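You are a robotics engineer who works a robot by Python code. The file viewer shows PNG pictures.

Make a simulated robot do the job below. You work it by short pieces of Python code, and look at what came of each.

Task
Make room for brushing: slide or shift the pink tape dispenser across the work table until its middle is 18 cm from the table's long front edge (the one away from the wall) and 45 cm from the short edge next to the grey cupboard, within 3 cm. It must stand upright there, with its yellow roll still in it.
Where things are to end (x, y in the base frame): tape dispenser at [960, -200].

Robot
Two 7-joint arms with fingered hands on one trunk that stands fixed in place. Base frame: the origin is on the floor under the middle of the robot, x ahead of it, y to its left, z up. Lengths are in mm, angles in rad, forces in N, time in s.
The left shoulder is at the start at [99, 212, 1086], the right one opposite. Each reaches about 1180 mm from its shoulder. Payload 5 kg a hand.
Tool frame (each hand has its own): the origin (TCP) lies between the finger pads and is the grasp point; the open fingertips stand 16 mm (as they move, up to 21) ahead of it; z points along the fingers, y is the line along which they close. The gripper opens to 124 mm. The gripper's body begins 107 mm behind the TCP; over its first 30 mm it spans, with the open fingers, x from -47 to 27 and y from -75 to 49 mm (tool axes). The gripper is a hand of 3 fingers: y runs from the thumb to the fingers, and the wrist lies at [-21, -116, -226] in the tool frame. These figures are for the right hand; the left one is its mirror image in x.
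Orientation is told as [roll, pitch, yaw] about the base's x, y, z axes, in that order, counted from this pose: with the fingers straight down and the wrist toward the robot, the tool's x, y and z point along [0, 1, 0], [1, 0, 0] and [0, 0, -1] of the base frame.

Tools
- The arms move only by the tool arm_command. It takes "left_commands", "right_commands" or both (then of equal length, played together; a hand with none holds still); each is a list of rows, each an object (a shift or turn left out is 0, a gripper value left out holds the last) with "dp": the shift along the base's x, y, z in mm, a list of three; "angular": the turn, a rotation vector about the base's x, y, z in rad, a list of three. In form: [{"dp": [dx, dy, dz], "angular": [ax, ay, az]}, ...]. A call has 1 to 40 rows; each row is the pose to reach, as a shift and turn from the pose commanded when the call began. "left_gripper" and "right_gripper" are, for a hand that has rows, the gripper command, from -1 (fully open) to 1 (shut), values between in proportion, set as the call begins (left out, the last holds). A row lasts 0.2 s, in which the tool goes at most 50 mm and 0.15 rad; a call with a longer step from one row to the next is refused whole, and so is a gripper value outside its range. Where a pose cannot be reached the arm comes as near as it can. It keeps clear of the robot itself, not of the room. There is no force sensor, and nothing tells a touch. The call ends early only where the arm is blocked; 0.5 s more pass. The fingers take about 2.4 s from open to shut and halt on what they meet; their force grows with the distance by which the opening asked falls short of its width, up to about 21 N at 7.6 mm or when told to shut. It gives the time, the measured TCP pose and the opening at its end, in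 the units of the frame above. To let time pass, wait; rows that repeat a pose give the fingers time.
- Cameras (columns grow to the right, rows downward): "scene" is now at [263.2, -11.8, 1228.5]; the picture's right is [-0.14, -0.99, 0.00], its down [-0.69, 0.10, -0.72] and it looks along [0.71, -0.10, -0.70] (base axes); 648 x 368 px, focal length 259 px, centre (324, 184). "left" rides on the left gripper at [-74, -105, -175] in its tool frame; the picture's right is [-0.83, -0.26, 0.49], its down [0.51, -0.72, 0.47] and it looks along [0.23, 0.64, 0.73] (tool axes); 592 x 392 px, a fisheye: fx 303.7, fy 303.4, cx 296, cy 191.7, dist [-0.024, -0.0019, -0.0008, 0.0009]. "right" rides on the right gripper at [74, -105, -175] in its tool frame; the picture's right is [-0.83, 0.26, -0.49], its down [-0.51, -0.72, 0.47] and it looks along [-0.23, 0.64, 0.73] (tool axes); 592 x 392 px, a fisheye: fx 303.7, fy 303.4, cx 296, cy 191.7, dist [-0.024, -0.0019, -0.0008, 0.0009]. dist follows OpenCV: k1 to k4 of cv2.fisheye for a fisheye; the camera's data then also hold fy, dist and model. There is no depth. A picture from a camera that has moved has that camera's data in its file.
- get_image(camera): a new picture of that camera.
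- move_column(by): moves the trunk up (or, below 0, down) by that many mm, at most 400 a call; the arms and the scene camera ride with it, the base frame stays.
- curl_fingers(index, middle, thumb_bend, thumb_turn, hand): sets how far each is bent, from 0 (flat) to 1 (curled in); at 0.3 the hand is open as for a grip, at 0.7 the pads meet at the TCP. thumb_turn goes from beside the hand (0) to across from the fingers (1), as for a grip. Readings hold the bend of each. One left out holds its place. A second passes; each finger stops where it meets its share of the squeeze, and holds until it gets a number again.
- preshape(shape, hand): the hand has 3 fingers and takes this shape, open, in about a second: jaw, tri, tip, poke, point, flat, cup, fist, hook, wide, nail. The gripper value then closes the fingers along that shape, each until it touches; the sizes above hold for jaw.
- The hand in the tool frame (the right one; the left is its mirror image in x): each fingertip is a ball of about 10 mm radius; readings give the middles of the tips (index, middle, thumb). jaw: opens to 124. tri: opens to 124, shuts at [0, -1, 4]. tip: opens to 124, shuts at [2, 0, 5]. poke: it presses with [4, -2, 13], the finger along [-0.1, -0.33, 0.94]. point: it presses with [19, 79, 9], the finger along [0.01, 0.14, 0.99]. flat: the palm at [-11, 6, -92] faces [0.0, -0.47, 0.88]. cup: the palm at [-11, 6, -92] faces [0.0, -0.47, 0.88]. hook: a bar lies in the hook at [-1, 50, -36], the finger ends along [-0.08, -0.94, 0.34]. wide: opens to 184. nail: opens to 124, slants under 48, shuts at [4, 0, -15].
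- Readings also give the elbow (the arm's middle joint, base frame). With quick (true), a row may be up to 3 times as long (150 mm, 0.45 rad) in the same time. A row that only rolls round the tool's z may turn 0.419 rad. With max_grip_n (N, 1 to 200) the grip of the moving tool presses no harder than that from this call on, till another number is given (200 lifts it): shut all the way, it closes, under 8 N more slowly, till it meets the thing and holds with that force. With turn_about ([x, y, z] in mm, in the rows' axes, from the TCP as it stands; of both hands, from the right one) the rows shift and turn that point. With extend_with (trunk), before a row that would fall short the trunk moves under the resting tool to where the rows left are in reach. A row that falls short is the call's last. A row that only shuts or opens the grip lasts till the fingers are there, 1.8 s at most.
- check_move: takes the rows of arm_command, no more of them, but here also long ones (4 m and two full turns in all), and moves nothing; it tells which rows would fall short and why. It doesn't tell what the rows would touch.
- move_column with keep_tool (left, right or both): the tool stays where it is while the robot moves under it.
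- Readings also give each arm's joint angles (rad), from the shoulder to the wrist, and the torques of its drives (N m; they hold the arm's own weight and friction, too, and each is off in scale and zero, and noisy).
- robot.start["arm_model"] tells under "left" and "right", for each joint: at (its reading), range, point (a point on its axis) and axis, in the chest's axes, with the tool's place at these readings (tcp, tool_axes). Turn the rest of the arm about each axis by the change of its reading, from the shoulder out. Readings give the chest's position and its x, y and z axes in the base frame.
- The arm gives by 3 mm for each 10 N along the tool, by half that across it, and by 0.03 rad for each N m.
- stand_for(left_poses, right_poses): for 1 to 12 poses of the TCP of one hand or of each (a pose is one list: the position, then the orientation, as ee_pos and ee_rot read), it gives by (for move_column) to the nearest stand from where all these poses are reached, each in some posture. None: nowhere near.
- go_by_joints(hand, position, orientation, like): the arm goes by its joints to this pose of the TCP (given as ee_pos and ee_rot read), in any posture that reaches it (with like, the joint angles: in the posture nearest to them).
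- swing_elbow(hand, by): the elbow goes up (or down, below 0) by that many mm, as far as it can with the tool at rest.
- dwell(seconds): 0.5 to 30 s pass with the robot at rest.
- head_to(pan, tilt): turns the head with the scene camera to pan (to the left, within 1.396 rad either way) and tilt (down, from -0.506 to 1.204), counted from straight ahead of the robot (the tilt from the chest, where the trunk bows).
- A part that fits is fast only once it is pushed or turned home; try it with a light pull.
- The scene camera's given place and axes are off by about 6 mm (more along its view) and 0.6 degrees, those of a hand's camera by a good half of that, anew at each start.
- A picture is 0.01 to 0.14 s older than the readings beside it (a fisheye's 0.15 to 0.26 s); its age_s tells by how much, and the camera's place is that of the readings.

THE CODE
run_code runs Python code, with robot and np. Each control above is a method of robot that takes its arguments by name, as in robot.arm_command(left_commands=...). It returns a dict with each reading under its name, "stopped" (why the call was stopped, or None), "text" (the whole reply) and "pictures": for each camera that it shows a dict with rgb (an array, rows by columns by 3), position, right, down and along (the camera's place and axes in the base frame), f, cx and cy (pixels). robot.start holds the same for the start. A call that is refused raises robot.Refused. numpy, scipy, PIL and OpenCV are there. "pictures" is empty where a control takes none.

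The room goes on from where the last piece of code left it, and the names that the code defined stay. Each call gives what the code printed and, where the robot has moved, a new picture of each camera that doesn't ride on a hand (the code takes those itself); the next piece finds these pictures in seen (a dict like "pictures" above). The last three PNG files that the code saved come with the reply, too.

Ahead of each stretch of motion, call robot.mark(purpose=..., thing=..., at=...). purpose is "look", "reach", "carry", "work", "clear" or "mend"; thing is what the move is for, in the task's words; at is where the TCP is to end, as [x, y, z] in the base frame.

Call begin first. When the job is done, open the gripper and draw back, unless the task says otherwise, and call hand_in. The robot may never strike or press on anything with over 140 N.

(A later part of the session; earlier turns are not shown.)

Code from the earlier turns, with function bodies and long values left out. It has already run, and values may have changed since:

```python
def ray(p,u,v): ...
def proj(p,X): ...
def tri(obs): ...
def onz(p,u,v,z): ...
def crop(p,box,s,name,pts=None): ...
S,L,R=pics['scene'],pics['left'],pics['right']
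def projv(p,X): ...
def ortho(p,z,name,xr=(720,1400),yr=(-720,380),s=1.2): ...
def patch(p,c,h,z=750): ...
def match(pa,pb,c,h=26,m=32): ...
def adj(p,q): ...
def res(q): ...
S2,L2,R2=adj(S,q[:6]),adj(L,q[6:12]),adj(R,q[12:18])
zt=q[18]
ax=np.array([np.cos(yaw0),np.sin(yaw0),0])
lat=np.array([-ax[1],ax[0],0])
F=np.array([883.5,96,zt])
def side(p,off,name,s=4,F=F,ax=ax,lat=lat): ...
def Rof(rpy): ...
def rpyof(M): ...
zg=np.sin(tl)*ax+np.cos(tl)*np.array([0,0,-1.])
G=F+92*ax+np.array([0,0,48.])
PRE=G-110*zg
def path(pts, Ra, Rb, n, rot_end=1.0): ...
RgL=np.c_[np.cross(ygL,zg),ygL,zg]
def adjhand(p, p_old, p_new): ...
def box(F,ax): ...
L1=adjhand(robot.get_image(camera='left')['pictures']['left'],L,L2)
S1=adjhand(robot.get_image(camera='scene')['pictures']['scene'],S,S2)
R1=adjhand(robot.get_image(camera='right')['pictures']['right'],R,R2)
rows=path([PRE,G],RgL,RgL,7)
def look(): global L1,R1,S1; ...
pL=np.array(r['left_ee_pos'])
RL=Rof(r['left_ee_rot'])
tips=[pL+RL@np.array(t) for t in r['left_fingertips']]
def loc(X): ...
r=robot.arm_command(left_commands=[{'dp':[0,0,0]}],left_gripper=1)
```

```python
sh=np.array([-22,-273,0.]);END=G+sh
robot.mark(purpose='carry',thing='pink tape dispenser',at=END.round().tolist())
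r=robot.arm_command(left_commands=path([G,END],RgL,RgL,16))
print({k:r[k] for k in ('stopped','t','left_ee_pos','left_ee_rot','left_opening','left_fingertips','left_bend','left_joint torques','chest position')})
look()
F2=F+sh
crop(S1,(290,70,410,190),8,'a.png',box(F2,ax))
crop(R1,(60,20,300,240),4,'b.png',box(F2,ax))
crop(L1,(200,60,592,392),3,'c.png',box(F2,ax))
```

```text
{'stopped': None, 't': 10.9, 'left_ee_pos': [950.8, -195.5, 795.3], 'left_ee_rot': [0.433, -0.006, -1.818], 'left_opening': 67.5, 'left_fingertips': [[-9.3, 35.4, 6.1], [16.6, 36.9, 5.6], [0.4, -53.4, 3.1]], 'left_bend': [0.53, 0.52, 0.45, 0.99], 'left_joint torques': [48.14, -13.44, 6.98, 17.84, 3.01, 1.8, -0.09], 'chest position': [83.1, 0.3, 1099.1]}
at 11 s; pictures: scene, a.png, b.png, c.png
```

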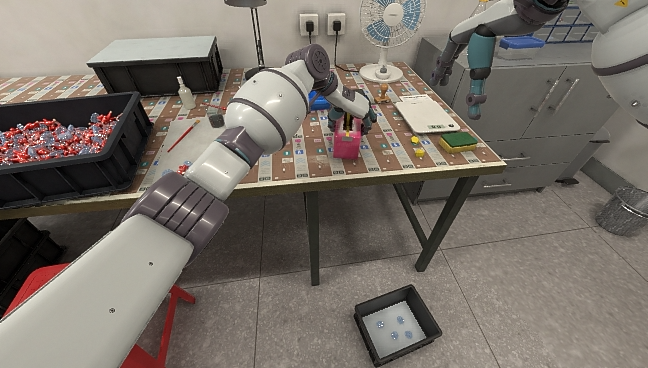

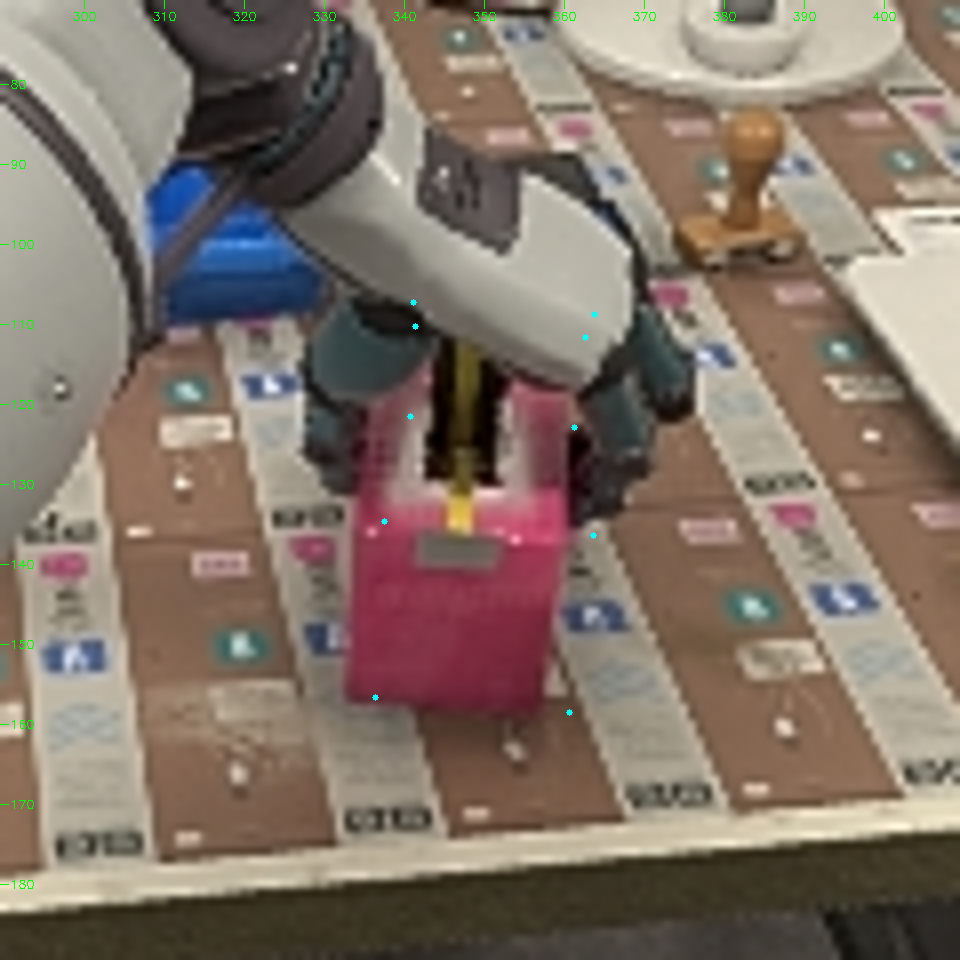

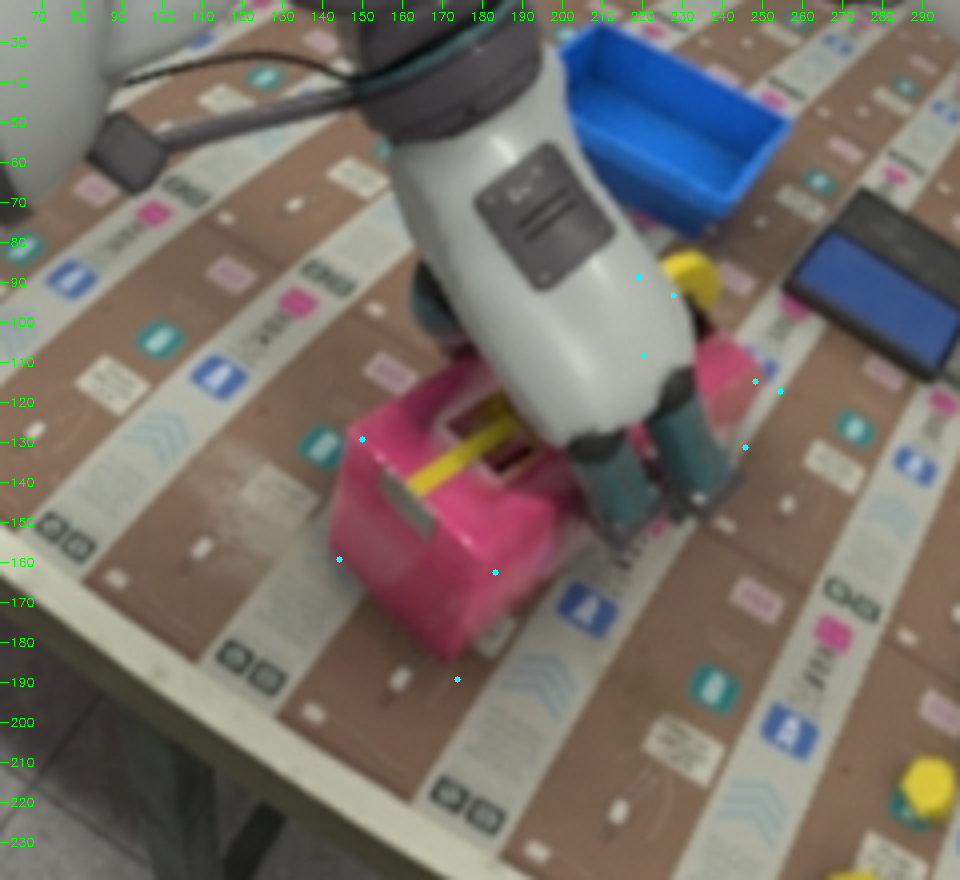

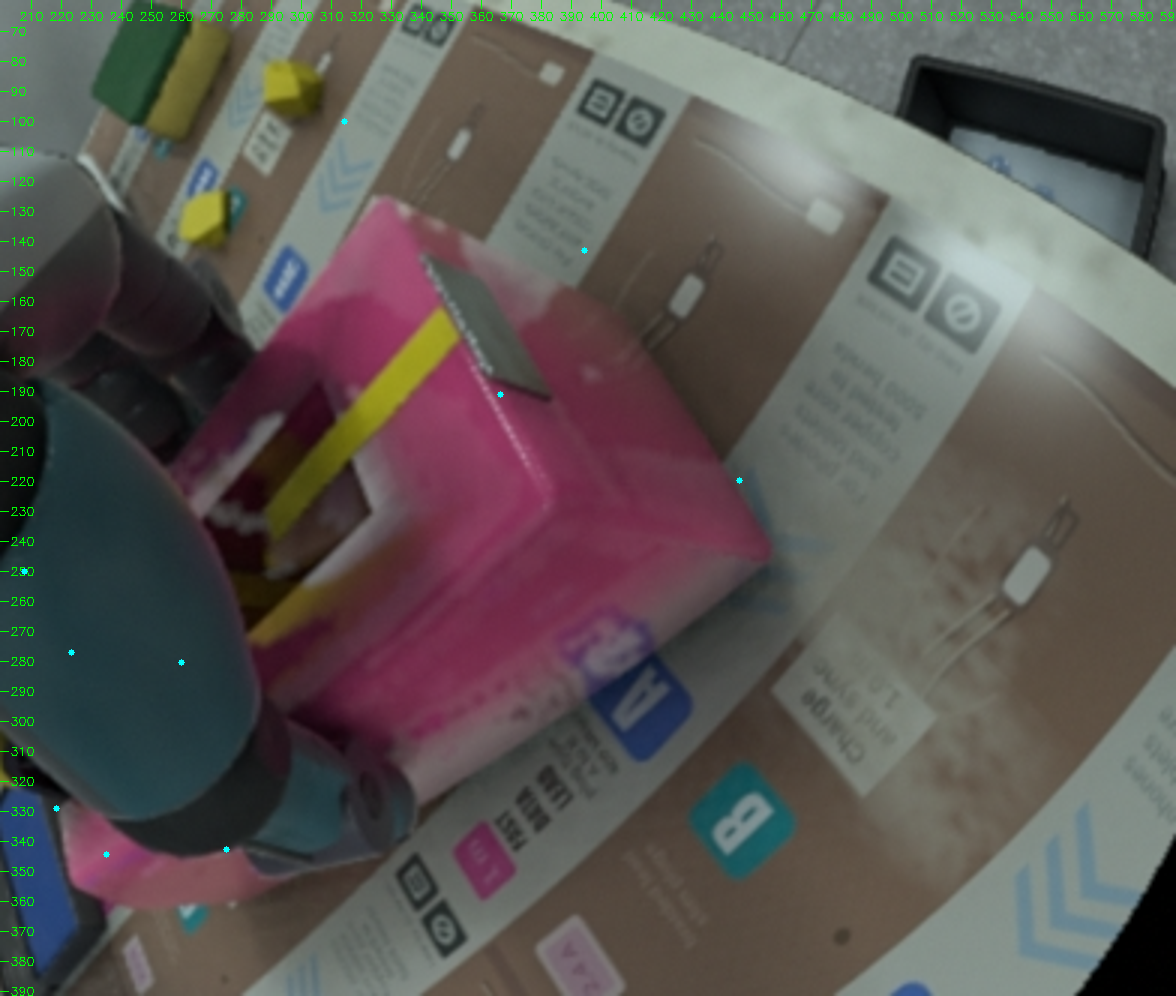

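```python
Q={'tfl':((333.7,135),(147,126.5)),'tfr':((360.3,137),(179.5,158.5)),'bfl':((332.7,156.7),(141.5,156)),'bfr':((357.3,158.5),(170.5,184.5))}
C={k:tri([(S1,*a),(R1,*b)]) for k,(a,b) in Q.items()};print(C)
fl=(C['tfl'][0]+C['bfl'][0])/2;fr=(C['tfr'][0]+C['bfr'][0])/2
l=(fl-fr)*[1,1,0];l/=np.linalg.norm(l);a2=np.array([l[1],-l[0],0]);F3=(fl+fr)/2;F3[2]=zt
print(F3,np.degrees(np.arctan2(a2[1],a2[0])),'middle',F3+102*a2)
print('rear corner',onz(R1,251.5,112,zt+50),F3+204*a2-36.5*l)
for c in [(815,-30),(815,-330),(915,-320),(915,-20)]:
    print(c,match(R2,R1,c),match(S2,S1,c))
```

```text
{'tfl': (array([ 876.4, -132.3,  826.5]), [0.8, 0.8]), 'tfr': (array([ 857. , -203.9,  827.5]), [0.3, 0.3]), 'bfl': (array([ 876.3, -132. ,  749.1]), [0.8, 0.8]), 'bfr': (array([ 858.2, -203.3,  750.2]), [0.4, 0.4])}
[ 866.975      -167.875       747.27102702] -14.704083906927758 middle [ 965.63446563 -193.76534263  747.27102702]
rear corner [1058.1 -252.5  797.3] [1055.02924983 -254.96029795  747.27102702]
(815, -30) (0.9774296879768372, array([816., -33., 750.])) (0.9755634069442749, array([815., -30., 750.]))
(815, -330) (0.9975464940071106, array([ 816., -332.,  750.])) (0.9884758591651917, array([ 815., -330.,  750.]))
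(915, -320) (0.981861412525177, array([ 916., -322.,  750.])) (0.9833928346633911, array([ 915., -320.,  750.]))
(915, -20) (0.9721611738204956, array([916., -23., 750.])) (0.9761605858802795, array([915., -20., 750.]))
at 11 s; pictures: none, as the robot has not moved
```

```python
OUT=END-150*zg+np.array([-25,35,10])
robot.mark(purpose='clear',thing='pink tape dispenser',at=OUT.round().tolist())
rows=path([END,END-120*zg,OUT],RgL,RgL,8)
print(robot.check_move(left_commands=rows)['text'])
r=robot.arm_command(left_commands=[{'dp':[0,0,0]}],left_gripper=-1)
print(r['left_opening'],r['left_fingertips'],r['stopped'])
if r['left_opening']>105:
    r=robot.arm_command(left_commands=rows)
print({k:r[k] for k in ('stopped','t','left_ee_pos','left_ee_rot','left_opening')})
look()
crop(S1,(290,70,410,190),8,'a.png',box(F3,a2))
crop(R1,(60,20,300,240),4,'b.png',box(F3,a2))
crop(L1,(0,0,592,392),2,'c.png')
```

```text
every row is in reach
left fingertips at the last pose, as now bent (base frame): [[848.0, -182.0, 933.0], [870.0, -188.0, 943.0], [878.0, -96.0, 938.0]]
121.6 [[-8.8, 71.3, 4.0], [15.6, 70.9, 5.5], [0.0, -74.2, 2.2]] None
{'stopped': None, 't': 15.2, 'left_ee_pos': [863.0, -149.2, 941.3], 'left_ee_rot': [0.436, -0.001, -1.822], 'left_opening': 121.5}
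at 15 s; pictures: scene, a.png, b.png, c.png
```

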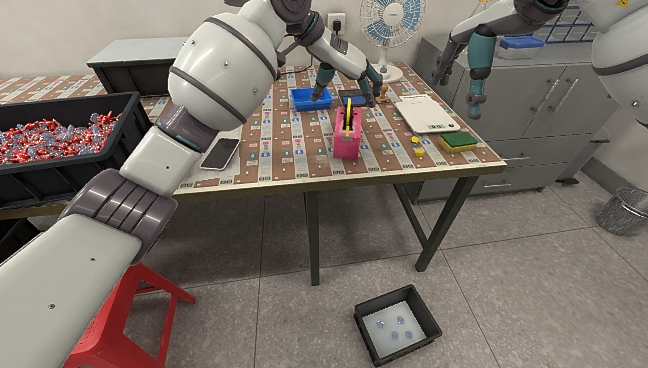

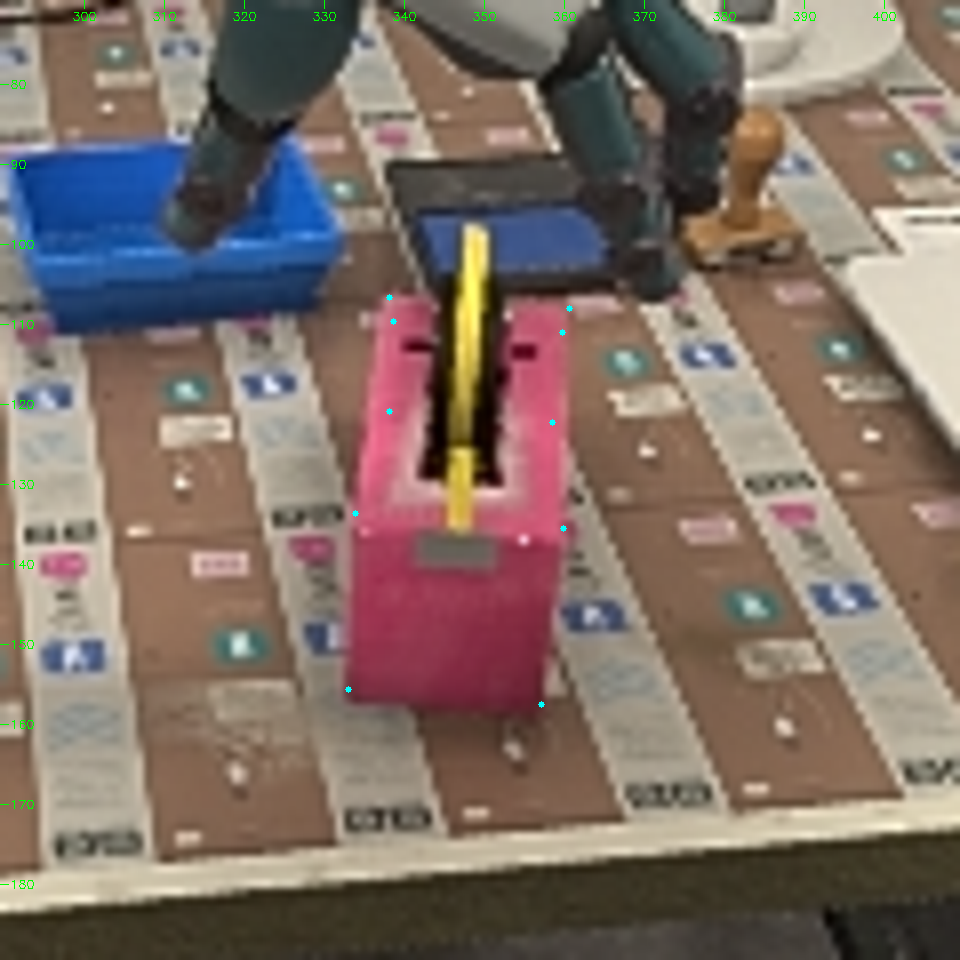

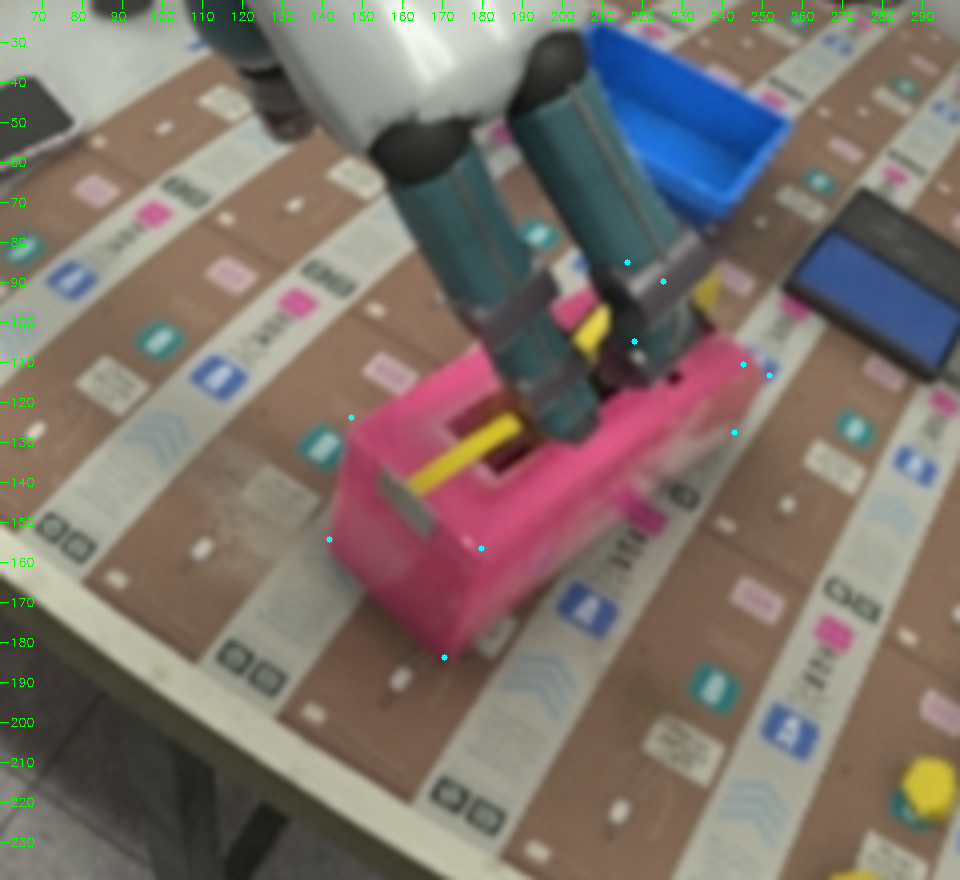

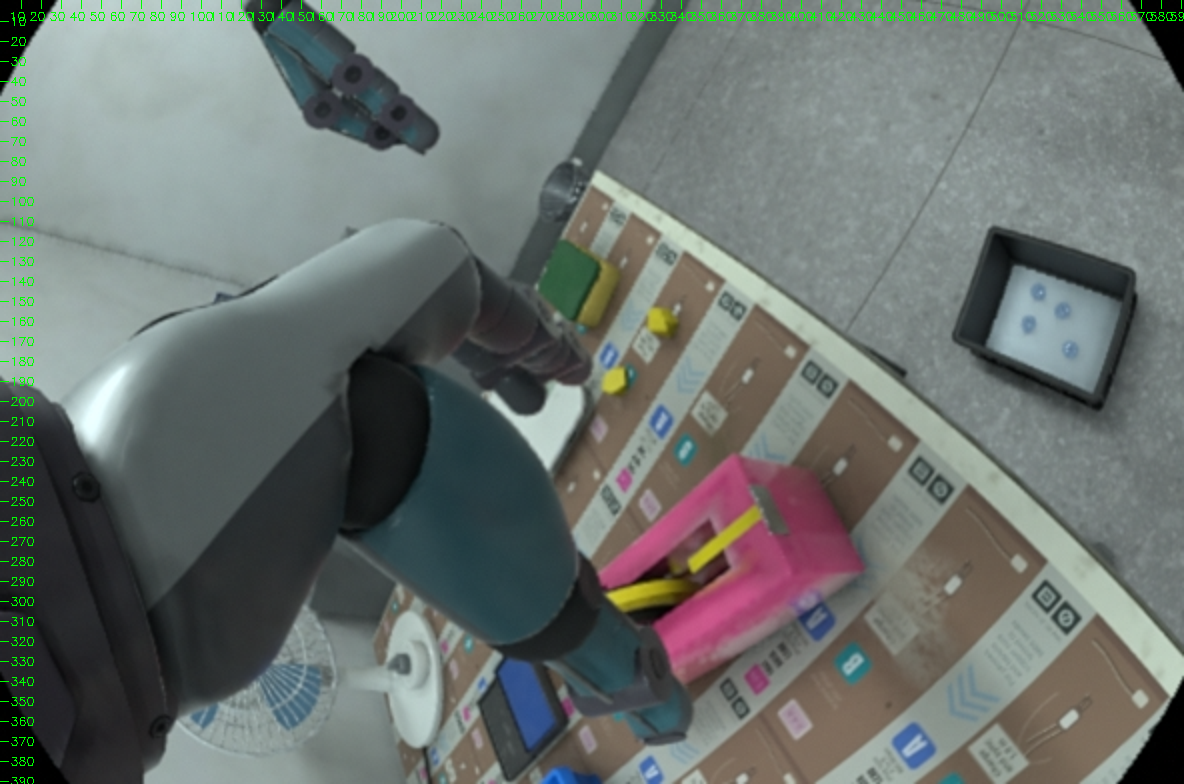

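Request:
hand_in()

```text
Handed in.
```

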